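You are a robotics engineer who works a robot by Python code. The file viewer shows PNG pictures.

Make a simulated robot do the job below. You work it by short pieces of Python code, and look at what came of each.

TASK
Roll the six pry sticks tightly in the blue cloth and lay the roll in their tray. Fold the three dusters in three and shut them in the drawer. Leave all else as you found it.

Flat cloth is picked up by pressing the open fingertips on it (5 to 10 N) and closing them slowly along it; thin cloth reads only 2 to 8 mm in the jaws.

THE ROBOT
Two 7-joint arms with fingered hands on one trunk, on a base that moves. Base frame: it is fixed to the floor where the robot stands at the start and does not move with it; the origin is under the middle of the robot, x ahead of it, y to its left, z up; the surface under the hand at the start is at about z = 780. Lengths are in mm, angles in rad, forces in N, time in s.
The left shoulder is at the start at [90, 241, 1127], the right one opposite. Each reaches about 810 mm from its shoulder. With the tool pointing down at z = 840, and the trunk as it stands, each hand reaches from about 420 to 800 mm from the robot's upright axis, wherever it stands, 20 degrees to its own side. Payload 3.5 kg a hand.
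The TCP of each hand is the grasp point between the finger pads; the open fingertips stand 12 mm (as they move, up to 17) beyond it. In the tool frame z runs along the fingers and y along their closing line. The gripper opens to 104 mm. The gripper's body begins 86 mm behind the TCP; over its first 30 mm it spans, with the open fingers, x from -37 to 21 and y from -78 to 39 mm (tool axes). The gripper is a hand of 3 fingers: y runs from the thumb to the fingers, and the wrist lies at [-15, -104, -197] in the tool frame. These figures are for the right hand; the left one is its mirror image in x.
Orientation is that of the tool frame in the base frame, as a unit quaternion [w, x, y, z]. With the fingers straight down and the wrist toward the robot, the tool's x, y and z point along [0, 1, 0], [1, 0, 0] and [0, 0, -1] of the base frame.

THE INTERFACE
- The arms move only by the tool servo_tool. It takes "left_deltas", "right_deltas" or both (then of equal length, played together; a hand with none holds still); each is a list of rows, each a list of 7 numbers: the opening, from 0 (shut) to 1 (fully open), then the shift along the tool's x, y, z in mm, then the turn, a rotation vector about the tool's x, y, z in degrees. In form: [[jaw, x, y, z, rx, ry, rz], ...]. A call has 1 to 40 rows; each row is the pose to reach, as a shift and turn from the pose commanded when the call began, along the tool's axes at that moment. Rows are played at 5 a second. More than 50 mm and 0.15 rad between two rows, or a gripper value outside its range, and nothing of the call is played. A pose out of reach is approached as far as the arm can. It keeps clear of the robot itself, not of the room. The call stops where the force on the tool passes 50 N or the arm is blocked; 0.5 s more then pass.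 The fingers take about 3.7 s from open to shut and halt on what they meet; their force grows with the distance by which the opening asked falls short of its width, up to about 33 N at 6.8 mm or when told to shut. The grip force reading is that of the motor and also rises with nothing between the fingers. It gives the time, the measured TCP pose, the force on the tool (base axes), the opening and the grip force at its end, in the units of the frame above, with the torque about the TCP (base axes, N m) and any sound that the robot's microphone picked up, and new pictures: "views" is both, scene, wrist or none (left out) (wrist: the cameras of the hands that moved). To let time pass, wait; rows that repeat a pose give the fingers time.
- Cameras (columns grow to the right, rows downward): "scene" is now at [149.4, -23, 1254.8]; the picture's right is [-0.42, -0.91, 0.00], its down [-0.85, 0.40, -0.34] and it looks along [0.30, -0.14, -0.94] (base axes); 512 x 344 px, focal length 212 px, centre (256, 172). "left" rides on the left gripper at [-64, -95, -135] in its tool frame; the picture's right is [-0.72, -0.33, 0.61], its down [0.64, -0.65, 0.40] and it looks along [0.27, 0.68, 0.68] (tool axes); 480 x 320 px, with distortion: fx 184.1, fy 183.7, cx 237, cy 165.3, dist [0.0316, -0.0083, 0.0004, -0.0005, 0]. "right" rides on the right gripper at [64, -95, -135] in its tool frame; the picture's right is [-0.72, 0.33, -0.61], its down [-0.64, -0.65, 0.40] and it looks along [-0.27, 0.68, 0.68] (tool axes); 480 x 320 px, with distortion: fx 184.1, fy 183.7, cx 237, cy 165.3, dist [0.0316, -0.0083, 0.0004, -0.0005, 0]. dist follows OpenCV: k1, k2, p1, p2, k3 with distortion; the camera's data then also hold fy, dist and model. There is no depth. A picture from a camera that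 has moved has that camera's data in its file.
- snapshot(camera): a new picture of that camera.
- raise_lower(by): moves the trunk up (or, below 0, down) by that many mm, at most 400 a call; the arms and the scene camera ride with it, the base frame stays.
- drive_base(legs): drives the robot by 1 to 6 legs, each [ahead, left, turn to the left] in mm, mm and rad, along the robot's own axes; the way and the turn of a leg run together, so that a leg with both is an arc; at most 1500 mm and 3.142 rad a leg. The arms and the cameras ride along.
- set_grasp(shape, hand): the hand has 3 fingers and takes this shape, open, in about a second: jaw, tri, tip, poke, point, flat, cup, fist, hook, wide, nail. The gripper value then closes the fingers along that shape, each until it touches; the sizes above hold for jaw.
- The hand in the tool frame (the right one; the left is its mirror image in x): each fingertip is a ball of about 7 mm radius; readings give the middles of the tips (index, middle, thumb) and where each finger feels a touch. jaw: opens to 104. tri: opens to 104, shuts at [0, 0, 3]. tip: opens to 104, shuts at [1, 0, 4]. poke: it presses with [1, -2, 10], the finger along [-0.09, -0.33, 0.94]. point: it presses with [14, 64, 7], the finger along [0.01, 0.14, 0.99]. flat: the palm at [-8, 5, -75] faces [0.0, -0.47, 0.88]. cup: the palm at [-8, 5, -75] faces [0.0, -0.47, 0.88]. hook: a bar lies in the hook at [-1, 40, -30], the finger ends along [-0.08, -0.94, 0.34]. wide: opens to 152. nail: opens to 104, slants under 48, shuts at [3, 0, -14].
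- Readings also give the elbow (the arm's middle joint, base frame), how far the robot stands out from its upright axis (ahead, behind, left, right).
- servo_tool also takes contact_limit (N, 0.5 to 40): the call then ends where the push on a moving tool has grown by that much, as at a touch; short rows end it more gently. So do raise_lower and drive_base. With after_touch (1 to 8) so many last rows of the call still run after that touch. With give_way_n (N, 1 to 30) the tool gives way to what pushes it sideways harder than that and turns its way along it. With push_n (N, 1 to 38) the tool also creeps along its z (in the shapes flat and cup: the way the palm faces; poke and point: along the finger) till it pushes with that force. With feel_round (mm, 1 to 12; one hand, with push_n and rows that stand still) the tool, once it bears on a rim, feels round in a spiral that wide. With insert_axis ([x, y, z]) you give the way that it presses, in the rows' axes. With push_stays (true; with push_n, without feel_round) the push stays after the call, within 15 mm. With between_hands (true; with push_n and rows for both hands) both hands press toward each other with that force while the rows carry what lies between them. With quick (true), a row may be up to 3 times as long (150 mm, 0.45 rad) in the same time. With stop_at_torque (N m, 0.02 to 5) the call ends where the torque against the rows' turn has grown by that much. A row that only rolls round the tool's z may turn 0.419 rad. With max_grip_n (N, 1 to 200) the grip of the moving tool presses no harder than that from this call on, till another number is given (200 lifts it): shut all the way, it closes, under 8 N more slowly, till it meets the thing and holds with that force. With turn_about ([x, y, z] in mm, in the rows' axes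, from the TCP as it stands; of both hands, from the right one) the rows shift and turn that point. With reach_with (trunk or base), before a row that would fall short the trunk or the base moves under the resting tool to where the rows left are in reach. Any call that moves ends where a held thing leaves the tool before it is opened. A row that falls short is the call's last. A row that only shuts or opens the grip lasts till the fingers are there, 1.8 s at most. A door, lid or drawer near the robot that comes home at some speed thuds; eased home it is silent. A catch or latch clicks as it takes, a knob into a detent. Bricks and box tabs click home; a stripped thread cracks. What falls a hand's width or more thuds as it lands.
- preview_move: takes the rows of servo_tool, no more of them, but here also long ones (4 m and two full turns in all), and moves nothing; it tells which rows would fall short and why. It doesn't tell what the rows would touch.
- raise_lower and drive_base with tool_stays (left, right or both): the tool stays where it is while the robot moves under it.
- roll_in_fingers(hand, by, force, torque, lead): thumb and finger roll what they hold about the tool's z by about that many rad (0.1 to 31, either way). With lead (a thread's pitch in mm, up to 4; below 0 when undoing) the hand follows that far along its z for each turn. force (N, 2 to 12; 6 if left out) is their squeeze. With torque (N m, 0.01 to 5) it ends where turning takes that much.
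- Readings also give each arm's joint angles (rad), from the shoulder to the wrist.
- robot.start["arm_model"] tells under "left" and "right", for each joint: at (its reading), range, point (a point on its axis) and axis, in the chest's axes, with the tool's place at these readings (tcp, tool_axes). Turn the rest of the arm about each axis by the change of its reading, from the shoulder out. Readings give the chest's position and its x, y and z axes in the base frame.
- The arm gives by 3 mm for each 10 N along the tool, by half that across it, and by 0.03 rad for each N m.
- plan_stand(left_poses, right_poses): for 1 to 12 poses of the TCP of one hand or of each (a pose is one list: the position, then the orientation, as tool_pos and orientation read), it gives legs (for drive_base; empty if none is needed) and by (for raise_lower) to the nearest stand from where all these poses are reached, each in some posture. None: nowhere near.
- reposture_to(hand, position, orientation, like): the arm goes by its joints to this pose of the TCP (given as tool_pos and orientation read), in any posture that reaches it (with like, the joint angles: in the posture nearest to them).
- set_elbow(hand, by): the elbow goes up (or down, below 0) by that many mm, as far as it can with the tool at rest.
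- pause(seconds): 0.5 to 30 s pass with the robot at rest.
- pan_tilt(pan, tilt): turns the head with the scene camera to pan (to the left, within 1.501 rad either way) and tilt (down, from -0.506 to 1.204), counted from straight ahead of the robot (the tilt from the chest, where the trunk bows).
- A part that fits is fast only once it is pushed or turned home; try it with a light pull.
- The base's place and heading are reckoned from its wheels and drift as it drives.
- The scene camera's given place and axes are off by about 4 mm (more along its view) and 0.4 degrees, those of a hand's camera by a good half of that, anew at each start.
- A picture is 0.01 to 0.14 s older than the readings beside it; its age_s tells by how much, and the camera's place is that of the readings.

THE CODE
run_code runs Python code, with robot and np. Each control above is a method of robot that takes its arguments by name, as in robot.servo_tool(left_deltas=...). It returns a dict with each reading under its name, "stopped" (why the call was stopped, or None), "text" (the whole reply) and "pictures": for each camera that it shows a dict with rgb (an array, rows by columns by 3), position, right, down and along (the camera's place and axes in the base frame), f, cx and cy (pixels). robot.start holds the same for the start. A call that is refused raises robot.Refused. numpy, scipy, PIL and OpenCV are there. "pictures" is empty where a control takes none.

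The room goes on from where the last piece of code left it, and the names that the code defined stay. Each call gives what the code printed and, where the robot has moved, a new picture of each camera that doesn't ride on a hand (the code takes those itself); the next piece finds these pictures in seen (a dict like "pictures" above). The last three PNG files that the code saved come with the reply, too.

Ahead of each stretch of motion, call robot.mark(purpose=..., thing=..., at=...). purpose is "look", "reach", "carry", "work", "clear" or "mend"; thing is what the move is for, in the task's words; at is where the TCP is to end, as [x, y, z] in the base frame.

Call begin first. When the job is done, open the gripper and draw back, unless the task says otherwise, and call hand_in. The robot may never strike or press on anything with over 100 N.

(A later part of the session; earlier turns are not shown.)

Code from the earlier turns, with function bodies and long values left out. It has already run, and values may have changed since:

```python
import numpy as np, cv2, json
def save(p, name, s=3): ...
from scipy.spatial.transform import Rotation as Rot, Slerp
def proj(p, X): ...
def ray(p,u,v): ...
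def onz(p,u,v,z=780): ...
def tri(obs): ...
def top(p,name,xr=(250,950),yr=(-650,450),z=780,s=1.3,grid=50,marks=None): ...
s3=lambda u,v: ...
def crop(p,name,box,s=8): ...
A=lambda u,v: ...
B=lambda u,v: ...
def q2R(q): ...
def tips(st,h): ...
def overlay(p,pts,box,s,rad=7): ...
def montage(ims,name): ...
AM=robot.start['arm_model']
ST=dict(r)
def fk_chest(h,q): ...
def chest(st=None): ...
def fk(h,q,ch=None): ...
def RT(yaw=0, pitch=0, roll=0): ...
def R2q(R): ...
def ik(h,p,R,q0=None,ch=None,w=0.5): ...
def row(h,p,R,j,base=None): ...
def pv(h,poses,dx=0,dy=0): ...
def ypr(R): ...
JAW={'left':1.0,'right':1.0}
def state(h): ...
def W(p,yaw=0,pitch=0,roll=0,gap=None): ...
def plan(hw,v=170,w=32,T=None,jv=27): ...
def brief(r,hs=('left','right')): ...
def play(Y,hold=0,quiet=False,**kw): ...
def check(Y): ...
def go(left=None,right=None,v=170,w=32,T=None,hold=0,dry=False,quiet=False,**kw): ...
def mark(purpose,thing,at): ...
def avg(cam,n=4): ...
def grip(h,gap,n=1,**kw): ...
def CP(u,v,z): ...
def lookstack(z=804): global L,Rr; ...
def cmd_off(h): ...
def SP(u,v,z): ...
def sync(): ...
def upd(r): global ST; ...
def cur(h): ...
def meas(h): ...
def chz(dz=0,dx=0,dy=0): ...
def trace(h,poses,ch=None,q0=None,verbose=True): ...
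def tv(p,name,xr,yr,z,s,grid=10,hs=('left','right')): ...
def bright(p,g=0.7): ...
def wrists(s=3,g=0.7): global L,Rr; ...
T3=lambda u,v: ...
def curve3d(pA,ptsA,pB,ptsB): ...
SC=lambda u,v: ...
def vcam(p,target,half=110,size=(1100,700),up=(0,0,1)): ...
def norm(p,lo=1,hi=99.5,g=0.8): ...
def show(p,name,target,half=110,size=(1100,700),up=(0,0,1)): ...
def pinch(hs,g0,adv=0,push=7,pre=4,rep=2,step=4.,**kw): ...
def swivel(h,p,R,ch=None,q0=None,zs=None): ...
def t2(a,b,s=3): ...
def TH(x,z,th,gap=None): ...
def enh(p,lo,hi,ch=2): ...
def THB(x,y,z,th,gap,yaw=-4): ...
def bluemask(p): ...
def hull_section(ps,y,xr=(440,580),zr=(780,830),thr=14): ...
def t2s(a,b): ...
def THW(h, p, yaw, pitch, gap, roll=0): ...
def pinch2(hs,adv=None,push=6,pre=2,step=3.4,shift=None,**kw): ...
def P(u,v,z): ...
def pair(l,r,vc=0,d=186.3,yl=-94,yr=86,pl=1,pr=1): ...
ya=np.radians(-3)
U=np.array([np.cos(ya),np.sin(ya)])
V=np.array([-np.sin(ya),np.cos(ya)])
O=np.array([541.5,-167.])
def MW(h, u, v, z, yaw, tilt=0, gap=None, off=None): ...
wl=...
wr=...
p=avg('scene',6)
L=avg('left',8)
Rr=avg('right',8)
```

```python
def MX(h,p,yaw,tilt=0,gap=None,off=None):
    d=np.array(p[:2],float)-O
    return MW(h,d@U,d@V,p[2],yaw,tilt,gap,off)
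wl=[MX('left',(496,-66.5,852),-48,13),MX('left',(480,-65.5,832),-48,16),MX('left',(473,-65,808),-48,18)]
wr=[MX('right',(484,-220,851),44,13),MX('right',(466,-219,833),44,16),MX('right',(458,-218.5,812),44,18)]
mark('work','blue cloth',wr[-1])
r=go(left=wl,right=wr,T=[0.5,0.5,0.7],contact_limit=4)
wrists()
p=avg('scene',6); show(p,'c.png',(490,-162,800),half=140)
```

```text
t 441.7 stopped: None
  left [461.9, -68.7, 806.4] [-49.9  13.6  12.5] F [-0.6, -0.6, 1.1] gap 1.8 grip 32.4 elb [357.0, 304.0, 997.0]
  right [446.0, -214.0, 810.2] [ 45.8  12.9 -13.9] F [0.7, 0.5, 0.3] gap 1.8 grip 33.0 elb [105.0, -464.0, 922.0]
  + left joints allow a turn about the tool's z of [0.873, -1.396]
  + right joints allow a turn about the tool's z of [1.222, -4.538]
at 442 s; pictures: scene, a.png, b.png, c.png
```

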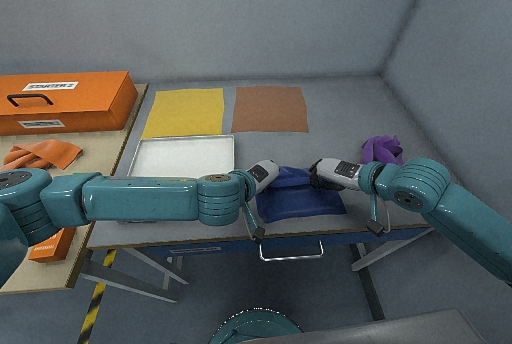

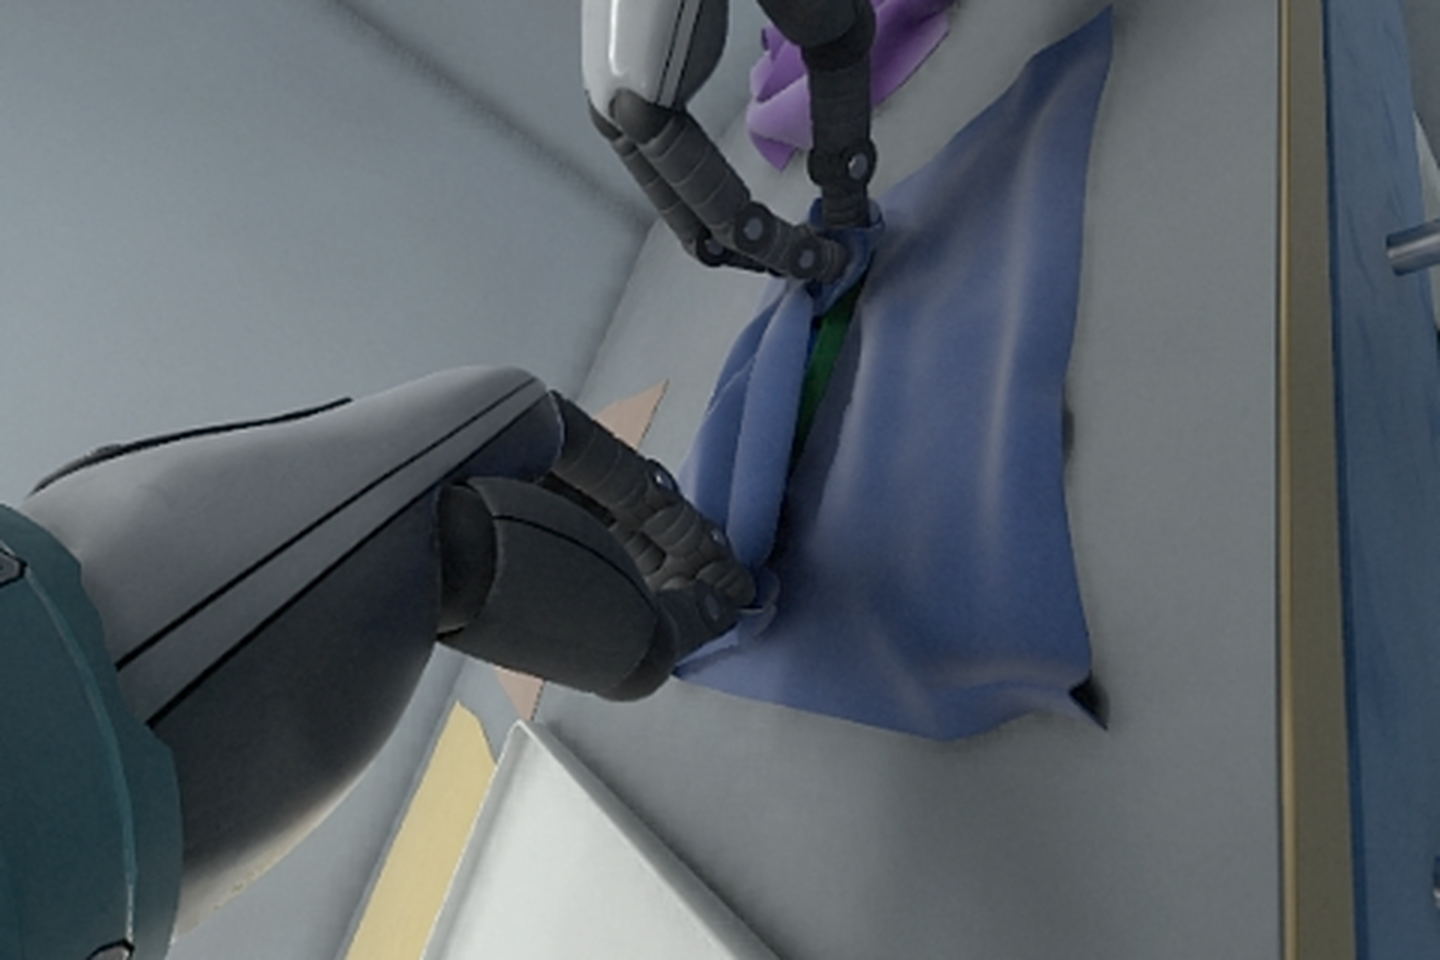

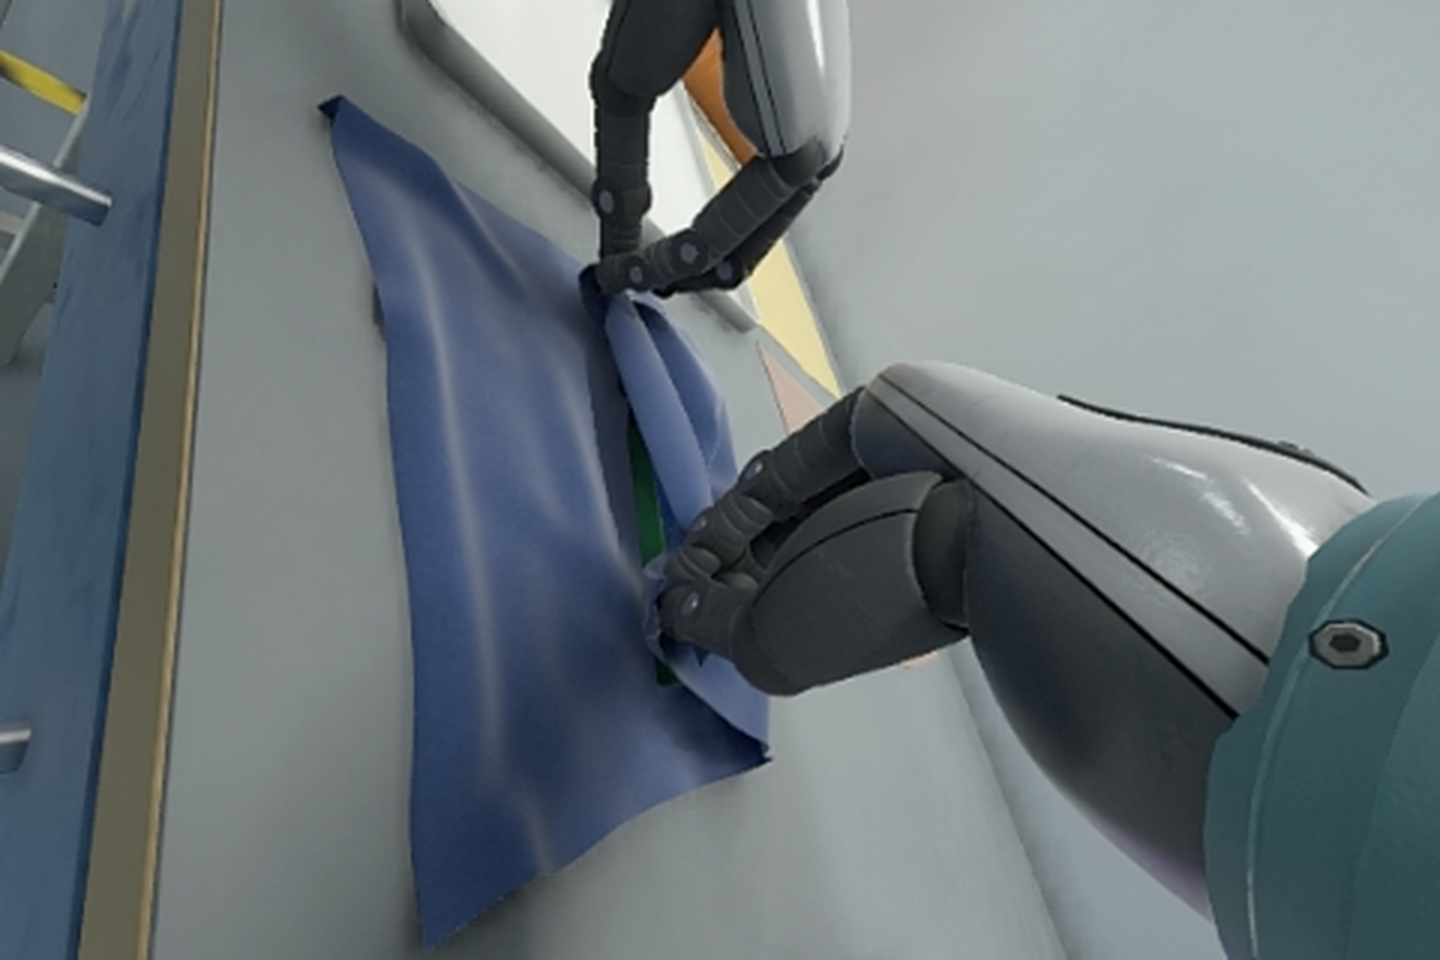

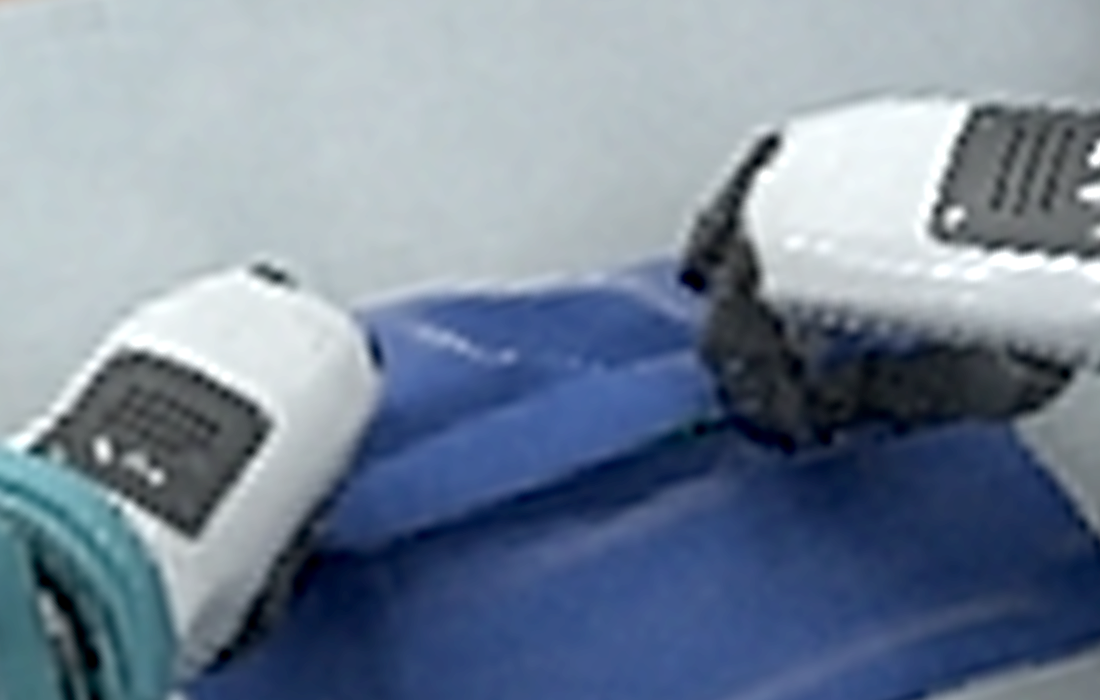

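```python
L=avg('left',8); Rr=avg('right',8)
show(L,'a.png',(480,-140,805),half=80)
show(Rr,'b.png',(480,-150,805),half=80)
p=avg('scene',10); top(p,'c.png',xr=(400,580),yr=(-300,-20),z=805,s=4.5,grid=20)
for nm,a,b in [('band near',(797,420),(645,440)),('band far',(748,420),(700,440)),('flap far',(703,420),(733,440)),('green bottom',(812,420),(632,450))]:
    print(nm,t2(a,b))
```

```text
band near (array([ 467.24088999, -144.70300775,  795.00505364]), array([0.9, 0.9]))
band far (array([ 487.25763982, -146.15737862,  806.3707191 ]), array([2.6, 2.6]))
flap far (array([ 504.24681123, -146.2760447 ,  815.55736079]), array([0.7, 0.7]))
green bottom (array([ 465.20689049, -146.90831858,  789.48393272]), array([0.7, 0.7]))
at 442 s; pictures: a.png, b.png, c.png
```

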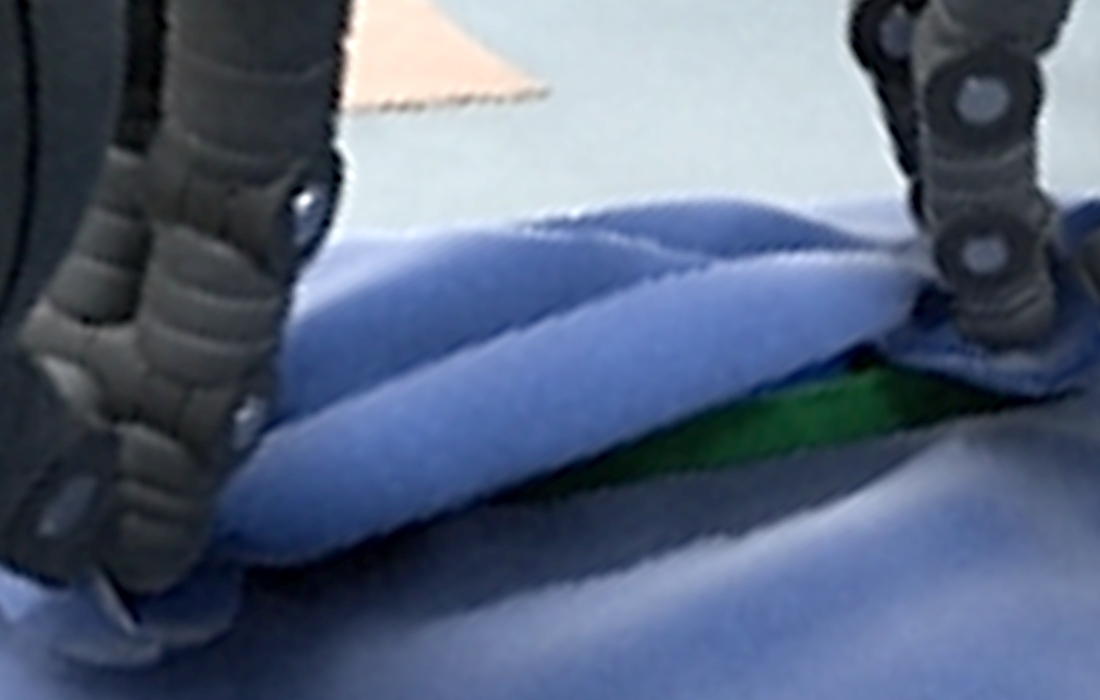

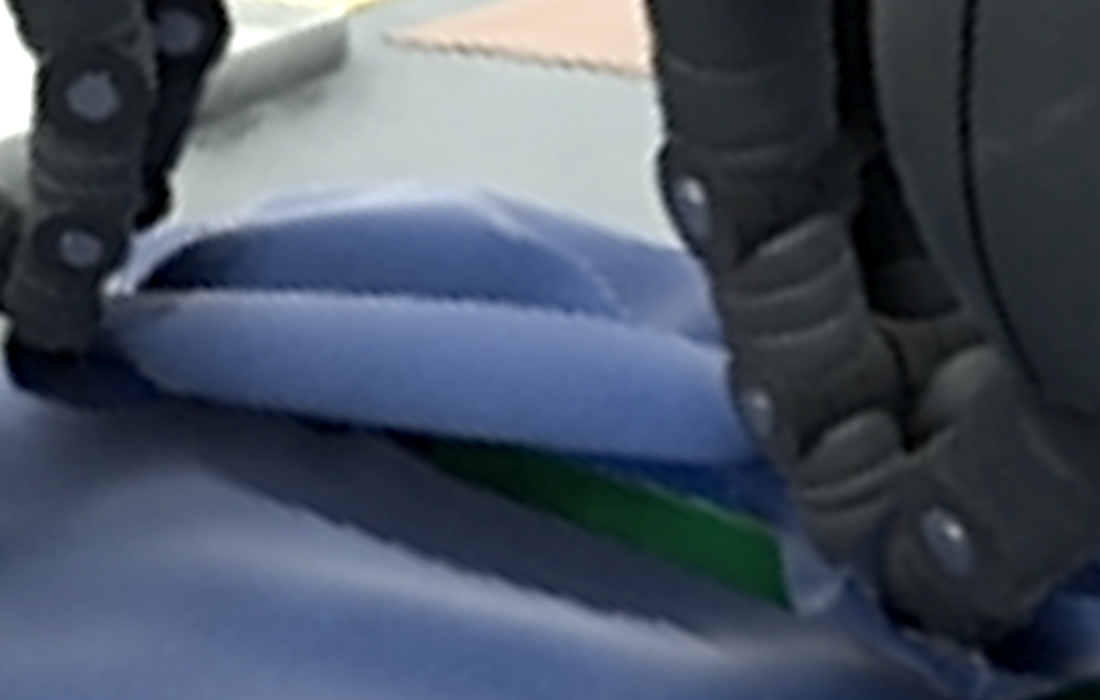

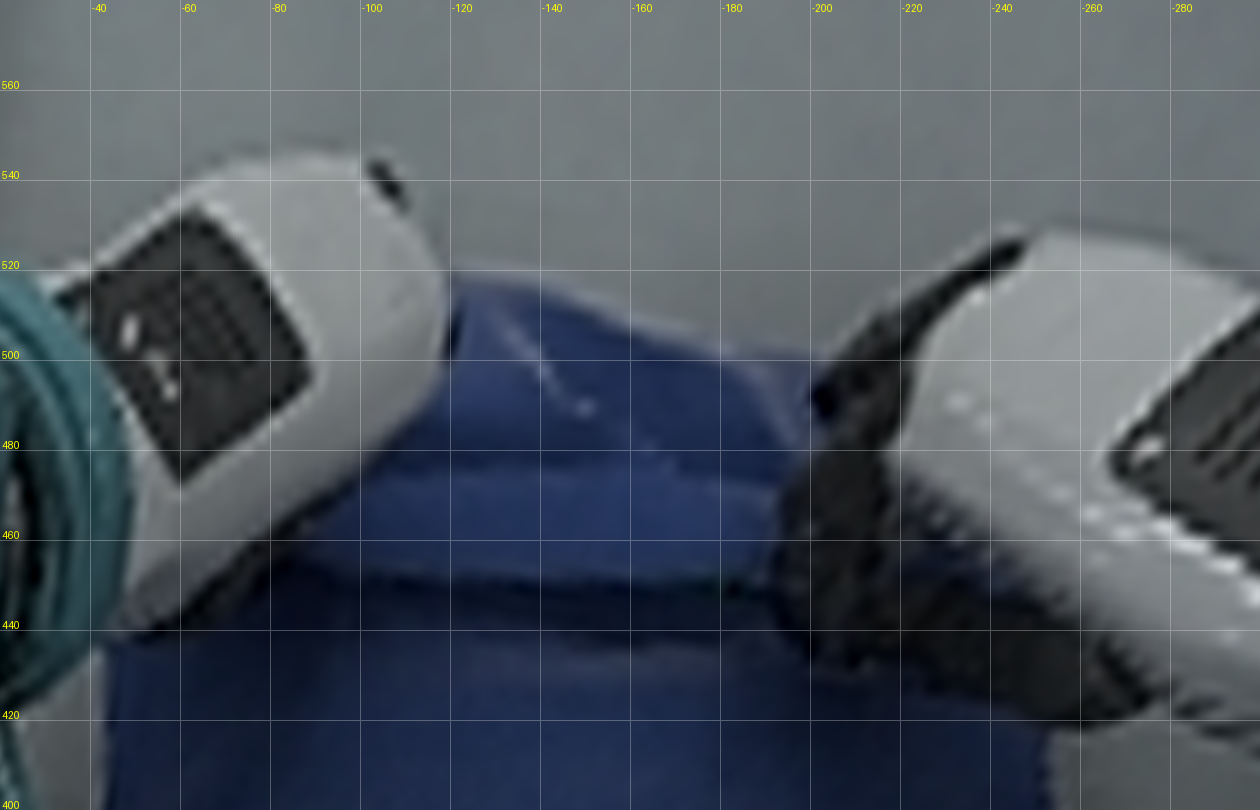

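```python
def rel(h,dy=0,dz=0,gap=None,dx=0):
    s=state(h); R=RT(*s[3:6]); p=s[:3]+R@np.array([dx,dy,0.])+[0,0,dz]
    return W(p,*s[3:6],gap=gap)
mark('clear','blue cloth',(385,-250,850))
JAW['left']=JAW['right']=0.
r=go(left=[rel('left',-3,2,gap=20),rel('left',-6,22,gap=28),W((420,-58,855),-75,4,3,gap=34)],
     right=[rel('right',-3,2,gap=20),rel('right',-6,22,gap=28),W((408,-240,858),66,4,-3,gap=34)],T=[0.8,0.5,1.0])
wrists()
p=avg('scene',10); top(p,'c.png',xr=(340,580),yr=(-300,-20),z=790,s=4.3,grid=20)
```

```text
t 445.2 stopped: None
  left [419.4, -58.2, 854.9] [-74.7   3.9   3.4] F [-0.2, -0.2, -0.6] gap 32.4 grip 0.0 elb [375.0, 334.0, 1079.0]
  right [408.3, -240.5, 858.2] [66.   4.5 -2.9] F [1.0, -0.2, 0.4] gap 33.3 grip 0.1 elb [140.0, -512.0, 1001.0]
  + left joints allow a turn about the tool's z of [3.142, -2.443]
  + right joints allow a turn about the tool's z of [0.698, -3.316]
at 445 s; pictures: scene, a.png, b.png, c.png
```

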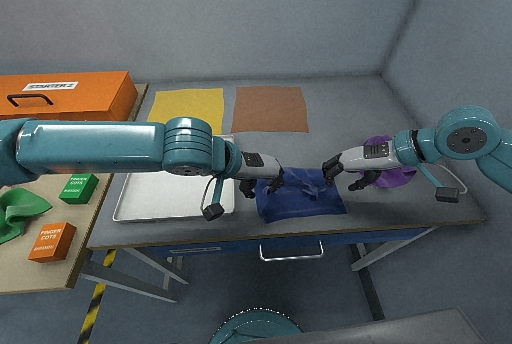

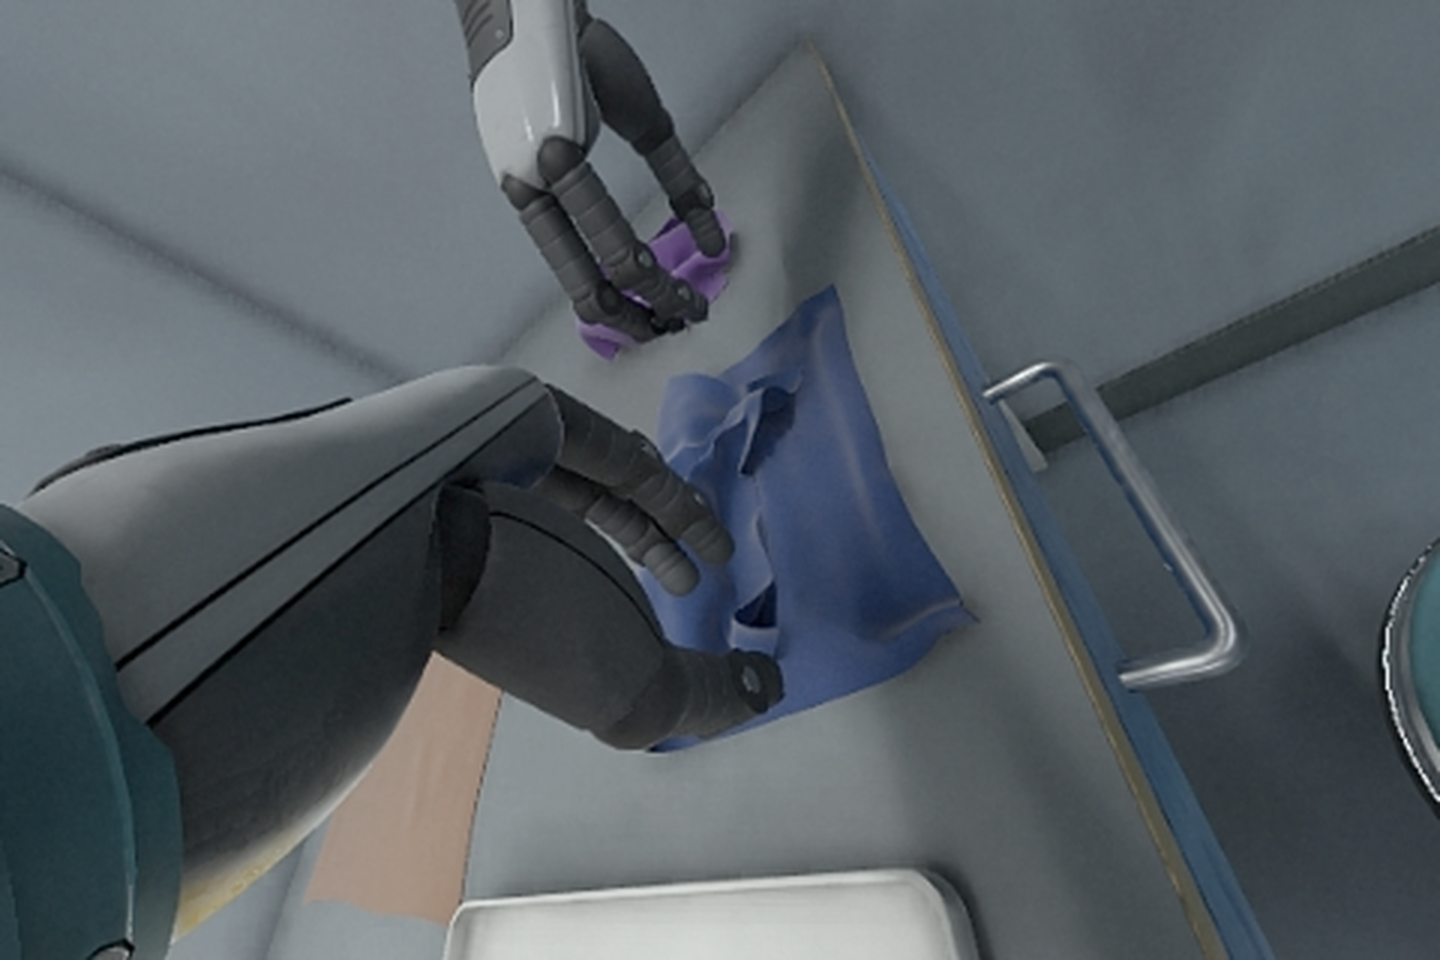

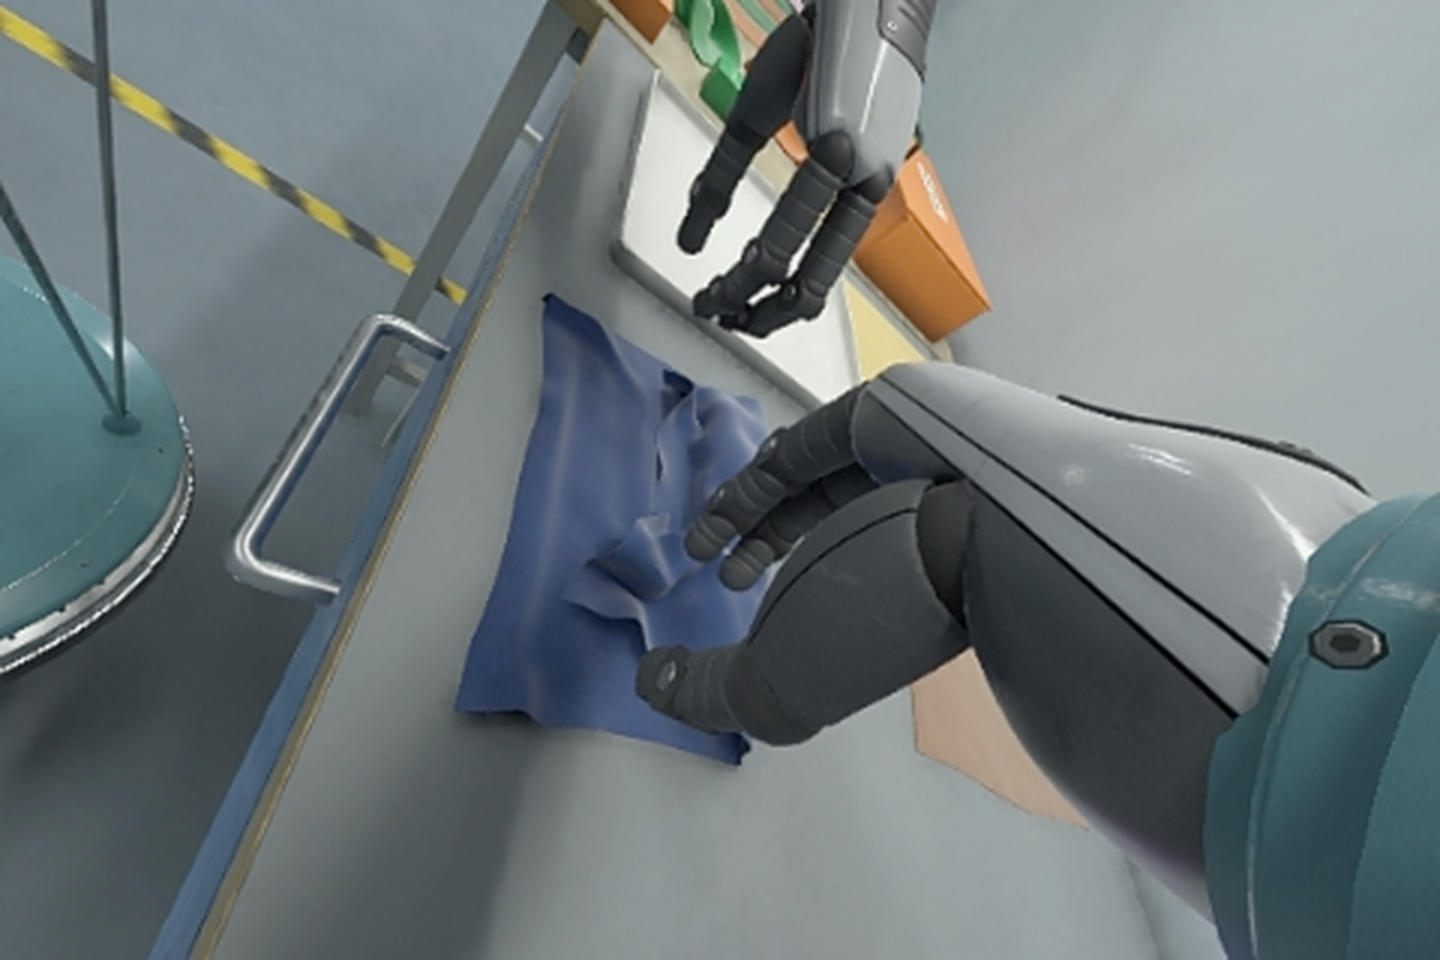

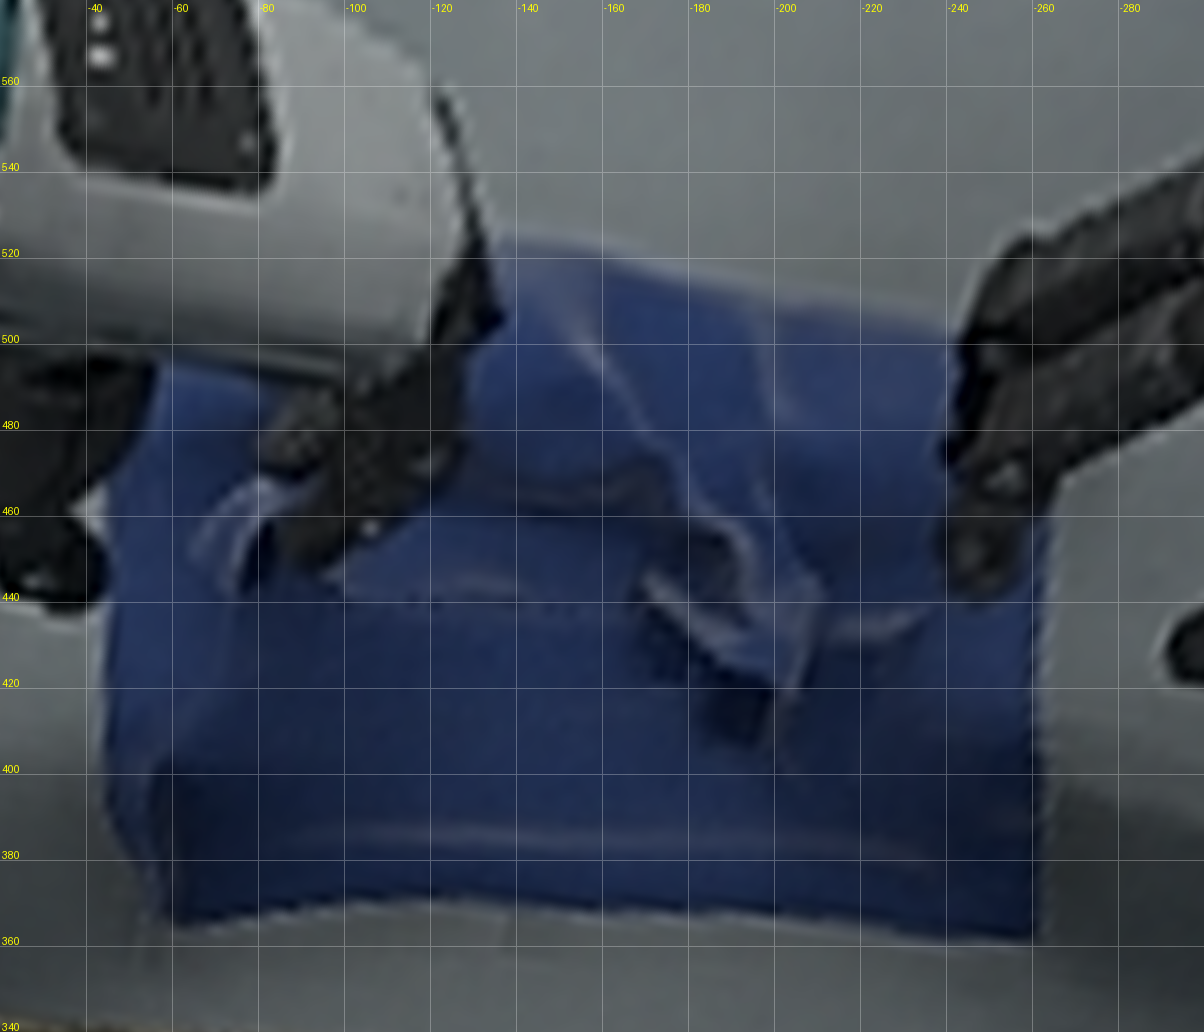

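```python
top(L,'a.png',xr=(335,545),yr=(-290,-20),z=784,s=4.6,grid=10)
top(Rr,'b.png',xr=(335,545),yr=(-290,-20),z=784,s=4.6,grid=10)
for yl,yr_ in [(-17,12),(-27,22)]:
    print(go(left=[W((395,-70,815),yl,1,0),W((395,-70,795),yl,1,0)],right=[W((388,-240,815),yr_,1,0),W((388,-240,795),yr_,1,0)],dry=True) is None)
    trace('left',[W((395,-70,795),yl,1),W((490,-75,900),yl,1),W((580,-80,800),yl,1)])
    trace('right',[W((388,-240,795),yr_,1),W((470,-243,900),yr_,1),W((560,-248,800),yr_,1)])
print(AM['right']['range'])
```

```text
12 rows right hand would fall short: row 8, 9, 10 (row 8: joint 4 at its end (1 is at the shoulder); short by 6.0 mm and 0.087 rad; another posture of the arm reaches the last pose; with reach_with the robot looks for a place from which the rows are in reach)
left fingertips at the last pose, as now bent (base frame): [[416.0, -83.0, 791.0], [421.0, -67.0, 791.0], [371.0, -63.0, 791.0]]
right fingertips at the last pose, as now bent (base frame): [[410.0, -229.0, 791.0], [414.0, -246.0, 791.0], [364.0, -245.0, 792.0]]
False
   l [395 -70 795 -17   1   0] err 0.0 margin 0.37 j6 elb [358. 249. 986.] q4 2.00 q6 -1.63
   l [490 -75 900 -17   1   0] err 0.0 margin 0.43 j6 elb [ 384.  247. 1051.] q4 1.80 q6 -1.58
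   l [580 -80 800 -17   1   0] err 0.0 margin 0.44 j2 elb [ 372.  223. 1017.] q4 1.31 q6 -1.18
   r [ 388 -240  795   12    1    0] err 0.0 margin 0.02 j4 elb [  71. -421.  884.] q4 2.49 q6 -1.44
   r [ 470 -243  900   12    1    0] err 0.0 margin 0.18 j4 elb [ 209. -409.  904.] q4 2.33 q6 -1.79
   r [ 560 -248  800   12    1    0] err 0.0 margin 0.62 j6 elb [ 217. -382.  890.] q4 1.86 q6 -1.39
10 rows every row is in reach
left fingertips at the last pose, as now bent (base frame): [[414.0, -86.0, 791.0], [421.0, -71.0, 791.0], [373.0, -59.0, 791.0]]
right fingertips at the last pose, as now bent (base frame): [[408.0, -226.0, 791.0], [414.0, -241.0, 791.0], [365.0, -250.0, 792.0]]
False
   l [395 -70 795 -27   1   0] err 0.0 margin 0.48 j4 elb [360. 267. 990.] q4 2.03 q6 -1.50
   l [490 -75 900 -27   1   0] err 0.0 margin 0.56 j6 elb [ 384.  264. 1056.] q4 1.82 q6 -1.45
   l [580 -80 800 -27   1   0] err 0.0 margin 0.48 j2 elb [ 374.  236. 1020.] q4 1.32 q6 -1.07
   r [ 388 -240  795   22    1    0] err 0.0 margin 0.06 j4 elb [  75. -445.  903.] q4 2.45 q6 -1.33
   r [ 470 -243  900   22    1    0] err 0.0 margin 0.22 j4 elb [ 203. -434.  922.] q4 2.29 q6 -1.67
   r [ 560 -248  800   22    1    0] err 0.0 margin 0.68 j6 elb [ 220. -399.  903.] q4 1.82 q6 -1.32
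[[-1.15192, 2.96706], [-0.40143, 2.56563], [-2.56563, 2.56563], [0.03491, 2.51327], [-2.86234, 2.86234], [-2.00713, 2.00713], [-3.00197, 3.00197]]
at 445 s; pictures: scene, a.png, b.png
```

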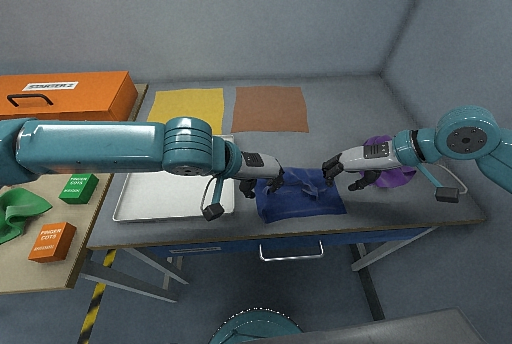

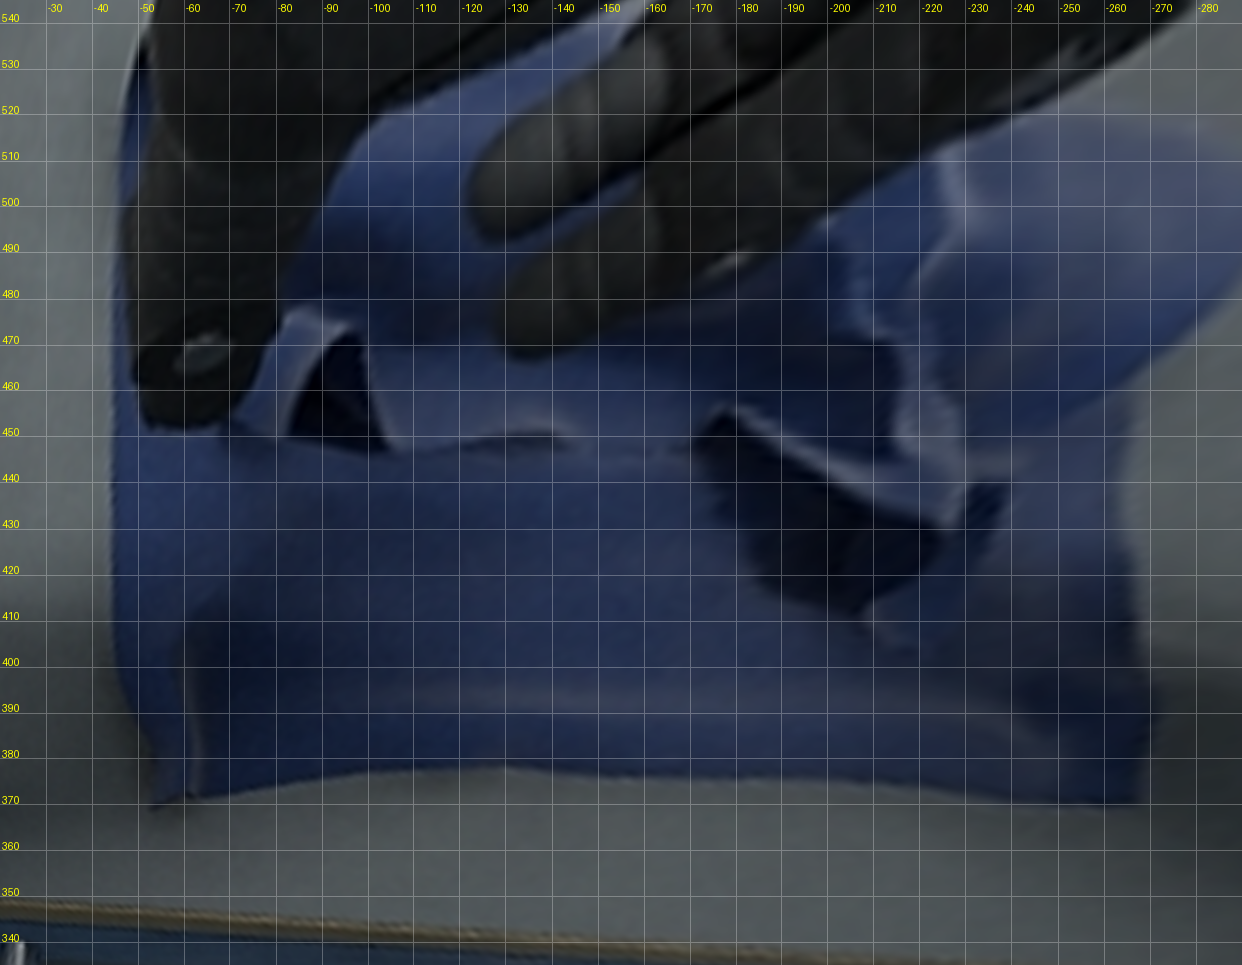

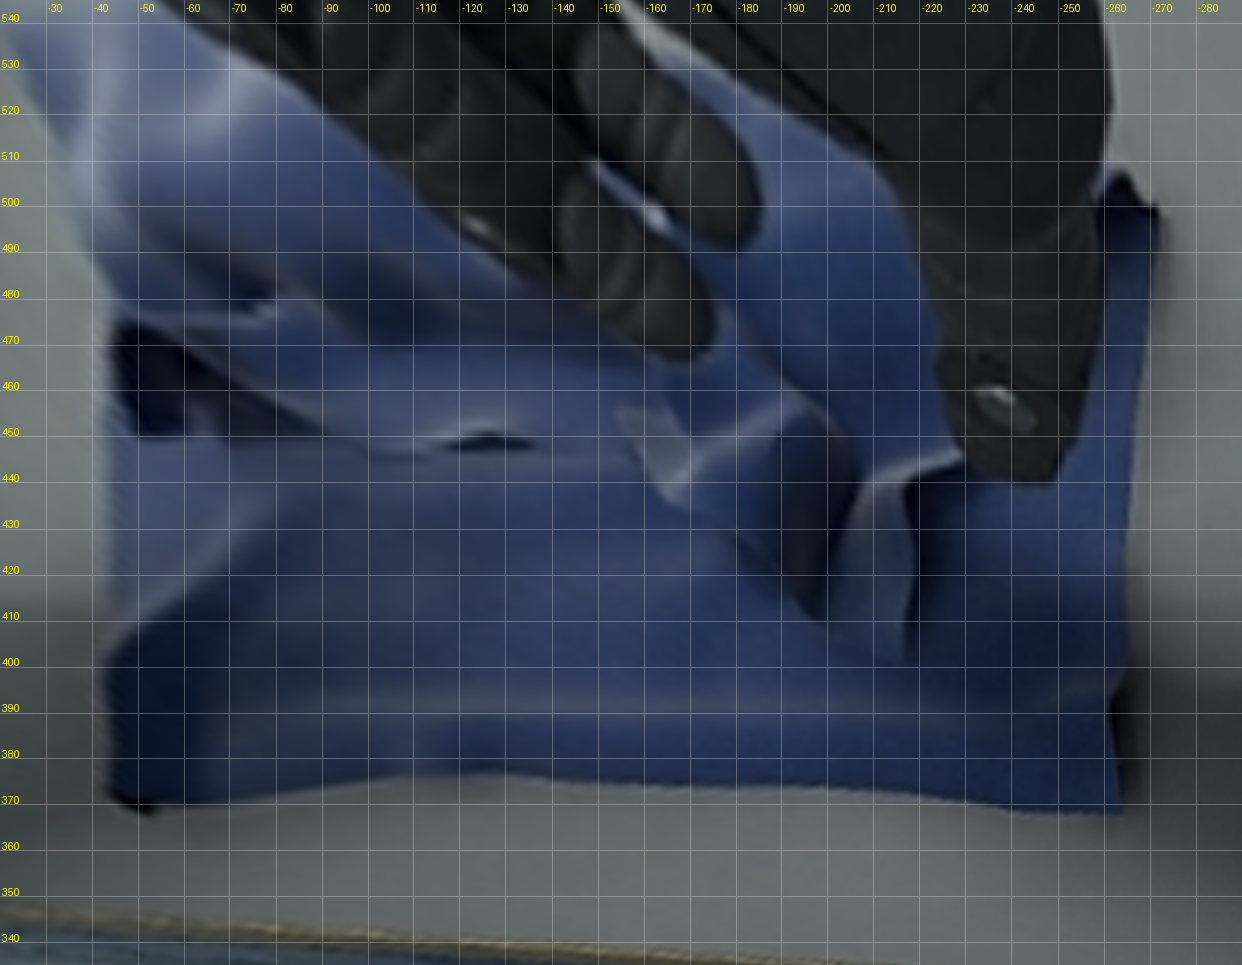

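```python
mark('reach','blue cloth',(392,-246,795))
r=go(left=[W((402,-78,835),-35,1,0,gap=31),W((399,-84,810),-22,1,0,gap=31),W((399,-84,795),-22,1,0,gap=31)],
     right=[W((396,-245,836),33,1,0,gap=31),W((393,-245,810),21,1,0,gap=31),W((393,-245,795),21,1,0,gap=31)],T=[1.2,0.6,0.5])
wrists()
tv(L,'a.png',(345,485),(-190,-20),784,6)
tv(Rr,'b.png',(345,485),(-310,-140),784,6)
```

```text
t 448.1 stopped: None
  left [398.6, -83.8, 794.5] [-21.9   0.9  -0.1] F [-0.1, -0.5, 0.2] gap 31.2 grip 0.1 elb [365.0, 244.0, 999.0]
  right [392.9, -245.0, 794.9] [21.2  0.9  0.1] F [0.7, 0.5, 0.5] gap 31.5 grip 0.0 elb [97.0, -489.0, 953.0]
  + left joints allow a turn about the tool's z of [1.222, -1.571]
  + right joints allow a turn about the tool's z of [1.047, -4.014]
at 448 s; pictures: scene, a.png, b.png
```

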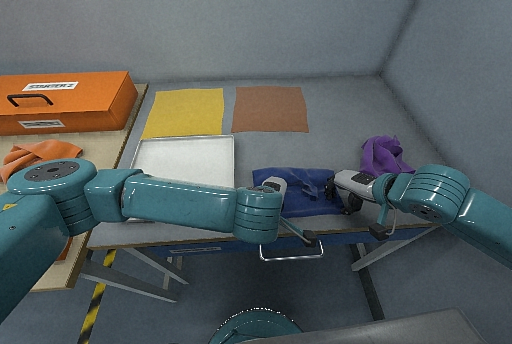

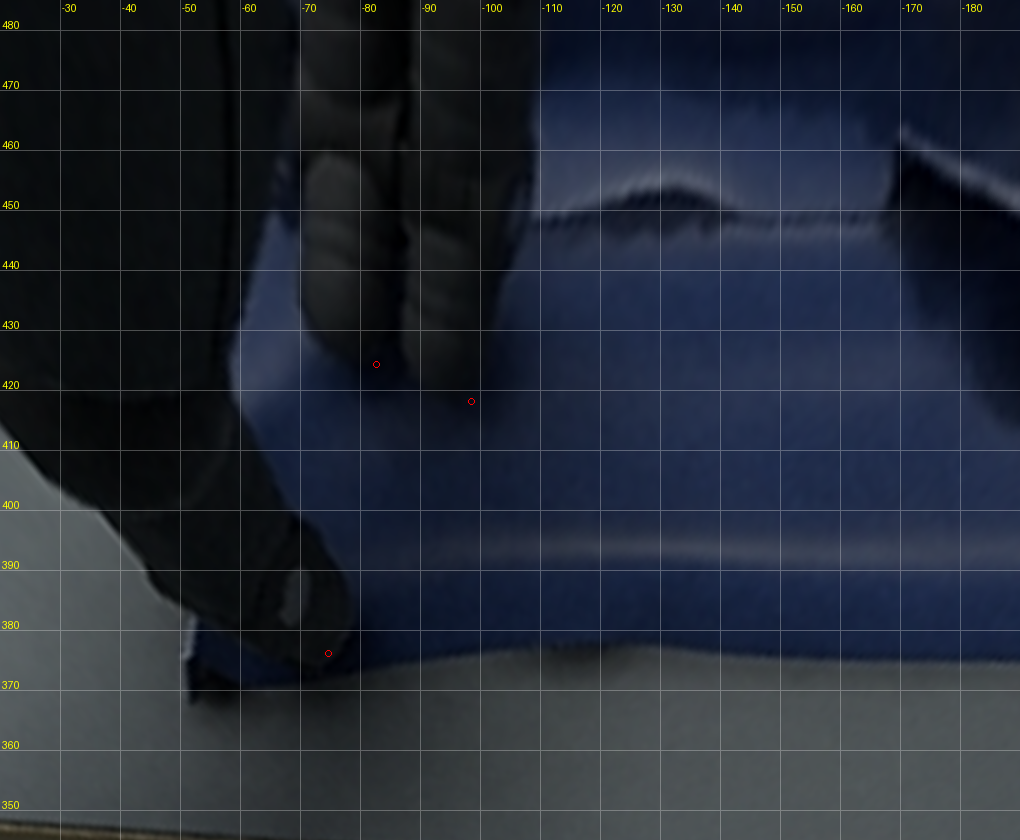

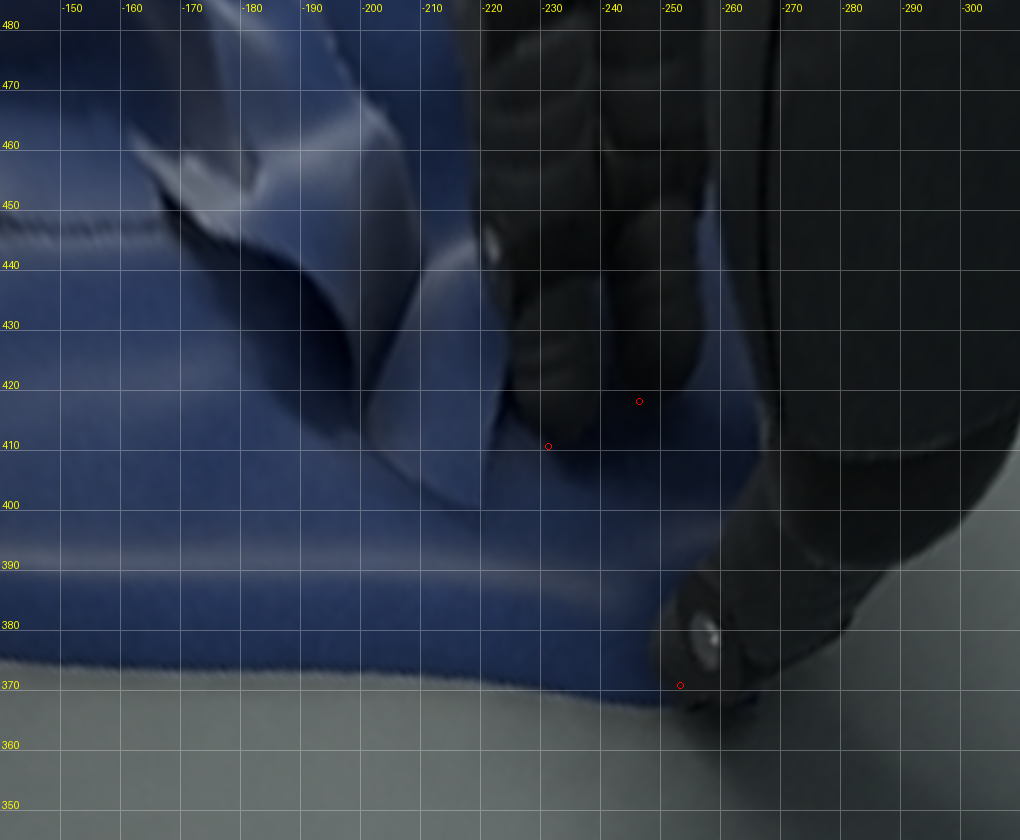

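```python
mark('work','blue cloth',(405,-243,791))
r=pinch2(['left','right'],adv={'left':12,'right':12},push=7,pre=3,shift={'right':(0,-2.5)})
wrists()
```

```text
t 451.6 stopped: None
  left [410.6, -90.0, 792.2] [-22.    1.3  -0.2] F [1.1, -2.3, 8.1] gap 0.0 grip 29.7 elb [365.0, 241.0, 999.0]
  right [405.3, -242.9, 793.1] [21.2  1.5  0.1] F [0.7, 1.5, 10.9] gap 0.0 grip 2.3 elb [105.0, -483.0, 946.0]
  + left_mean force [-1.41, -0.28, 9.08]
  + right_mean force [-1.58, -1.29, 8.84]
  + left joints allow a turn about the tool's z of [1.222, -1.571]
  + right joints allow a turn about the tool's z of [1.396, -4.014]
at 452 s; pictures: scene, a.png, b.png
```

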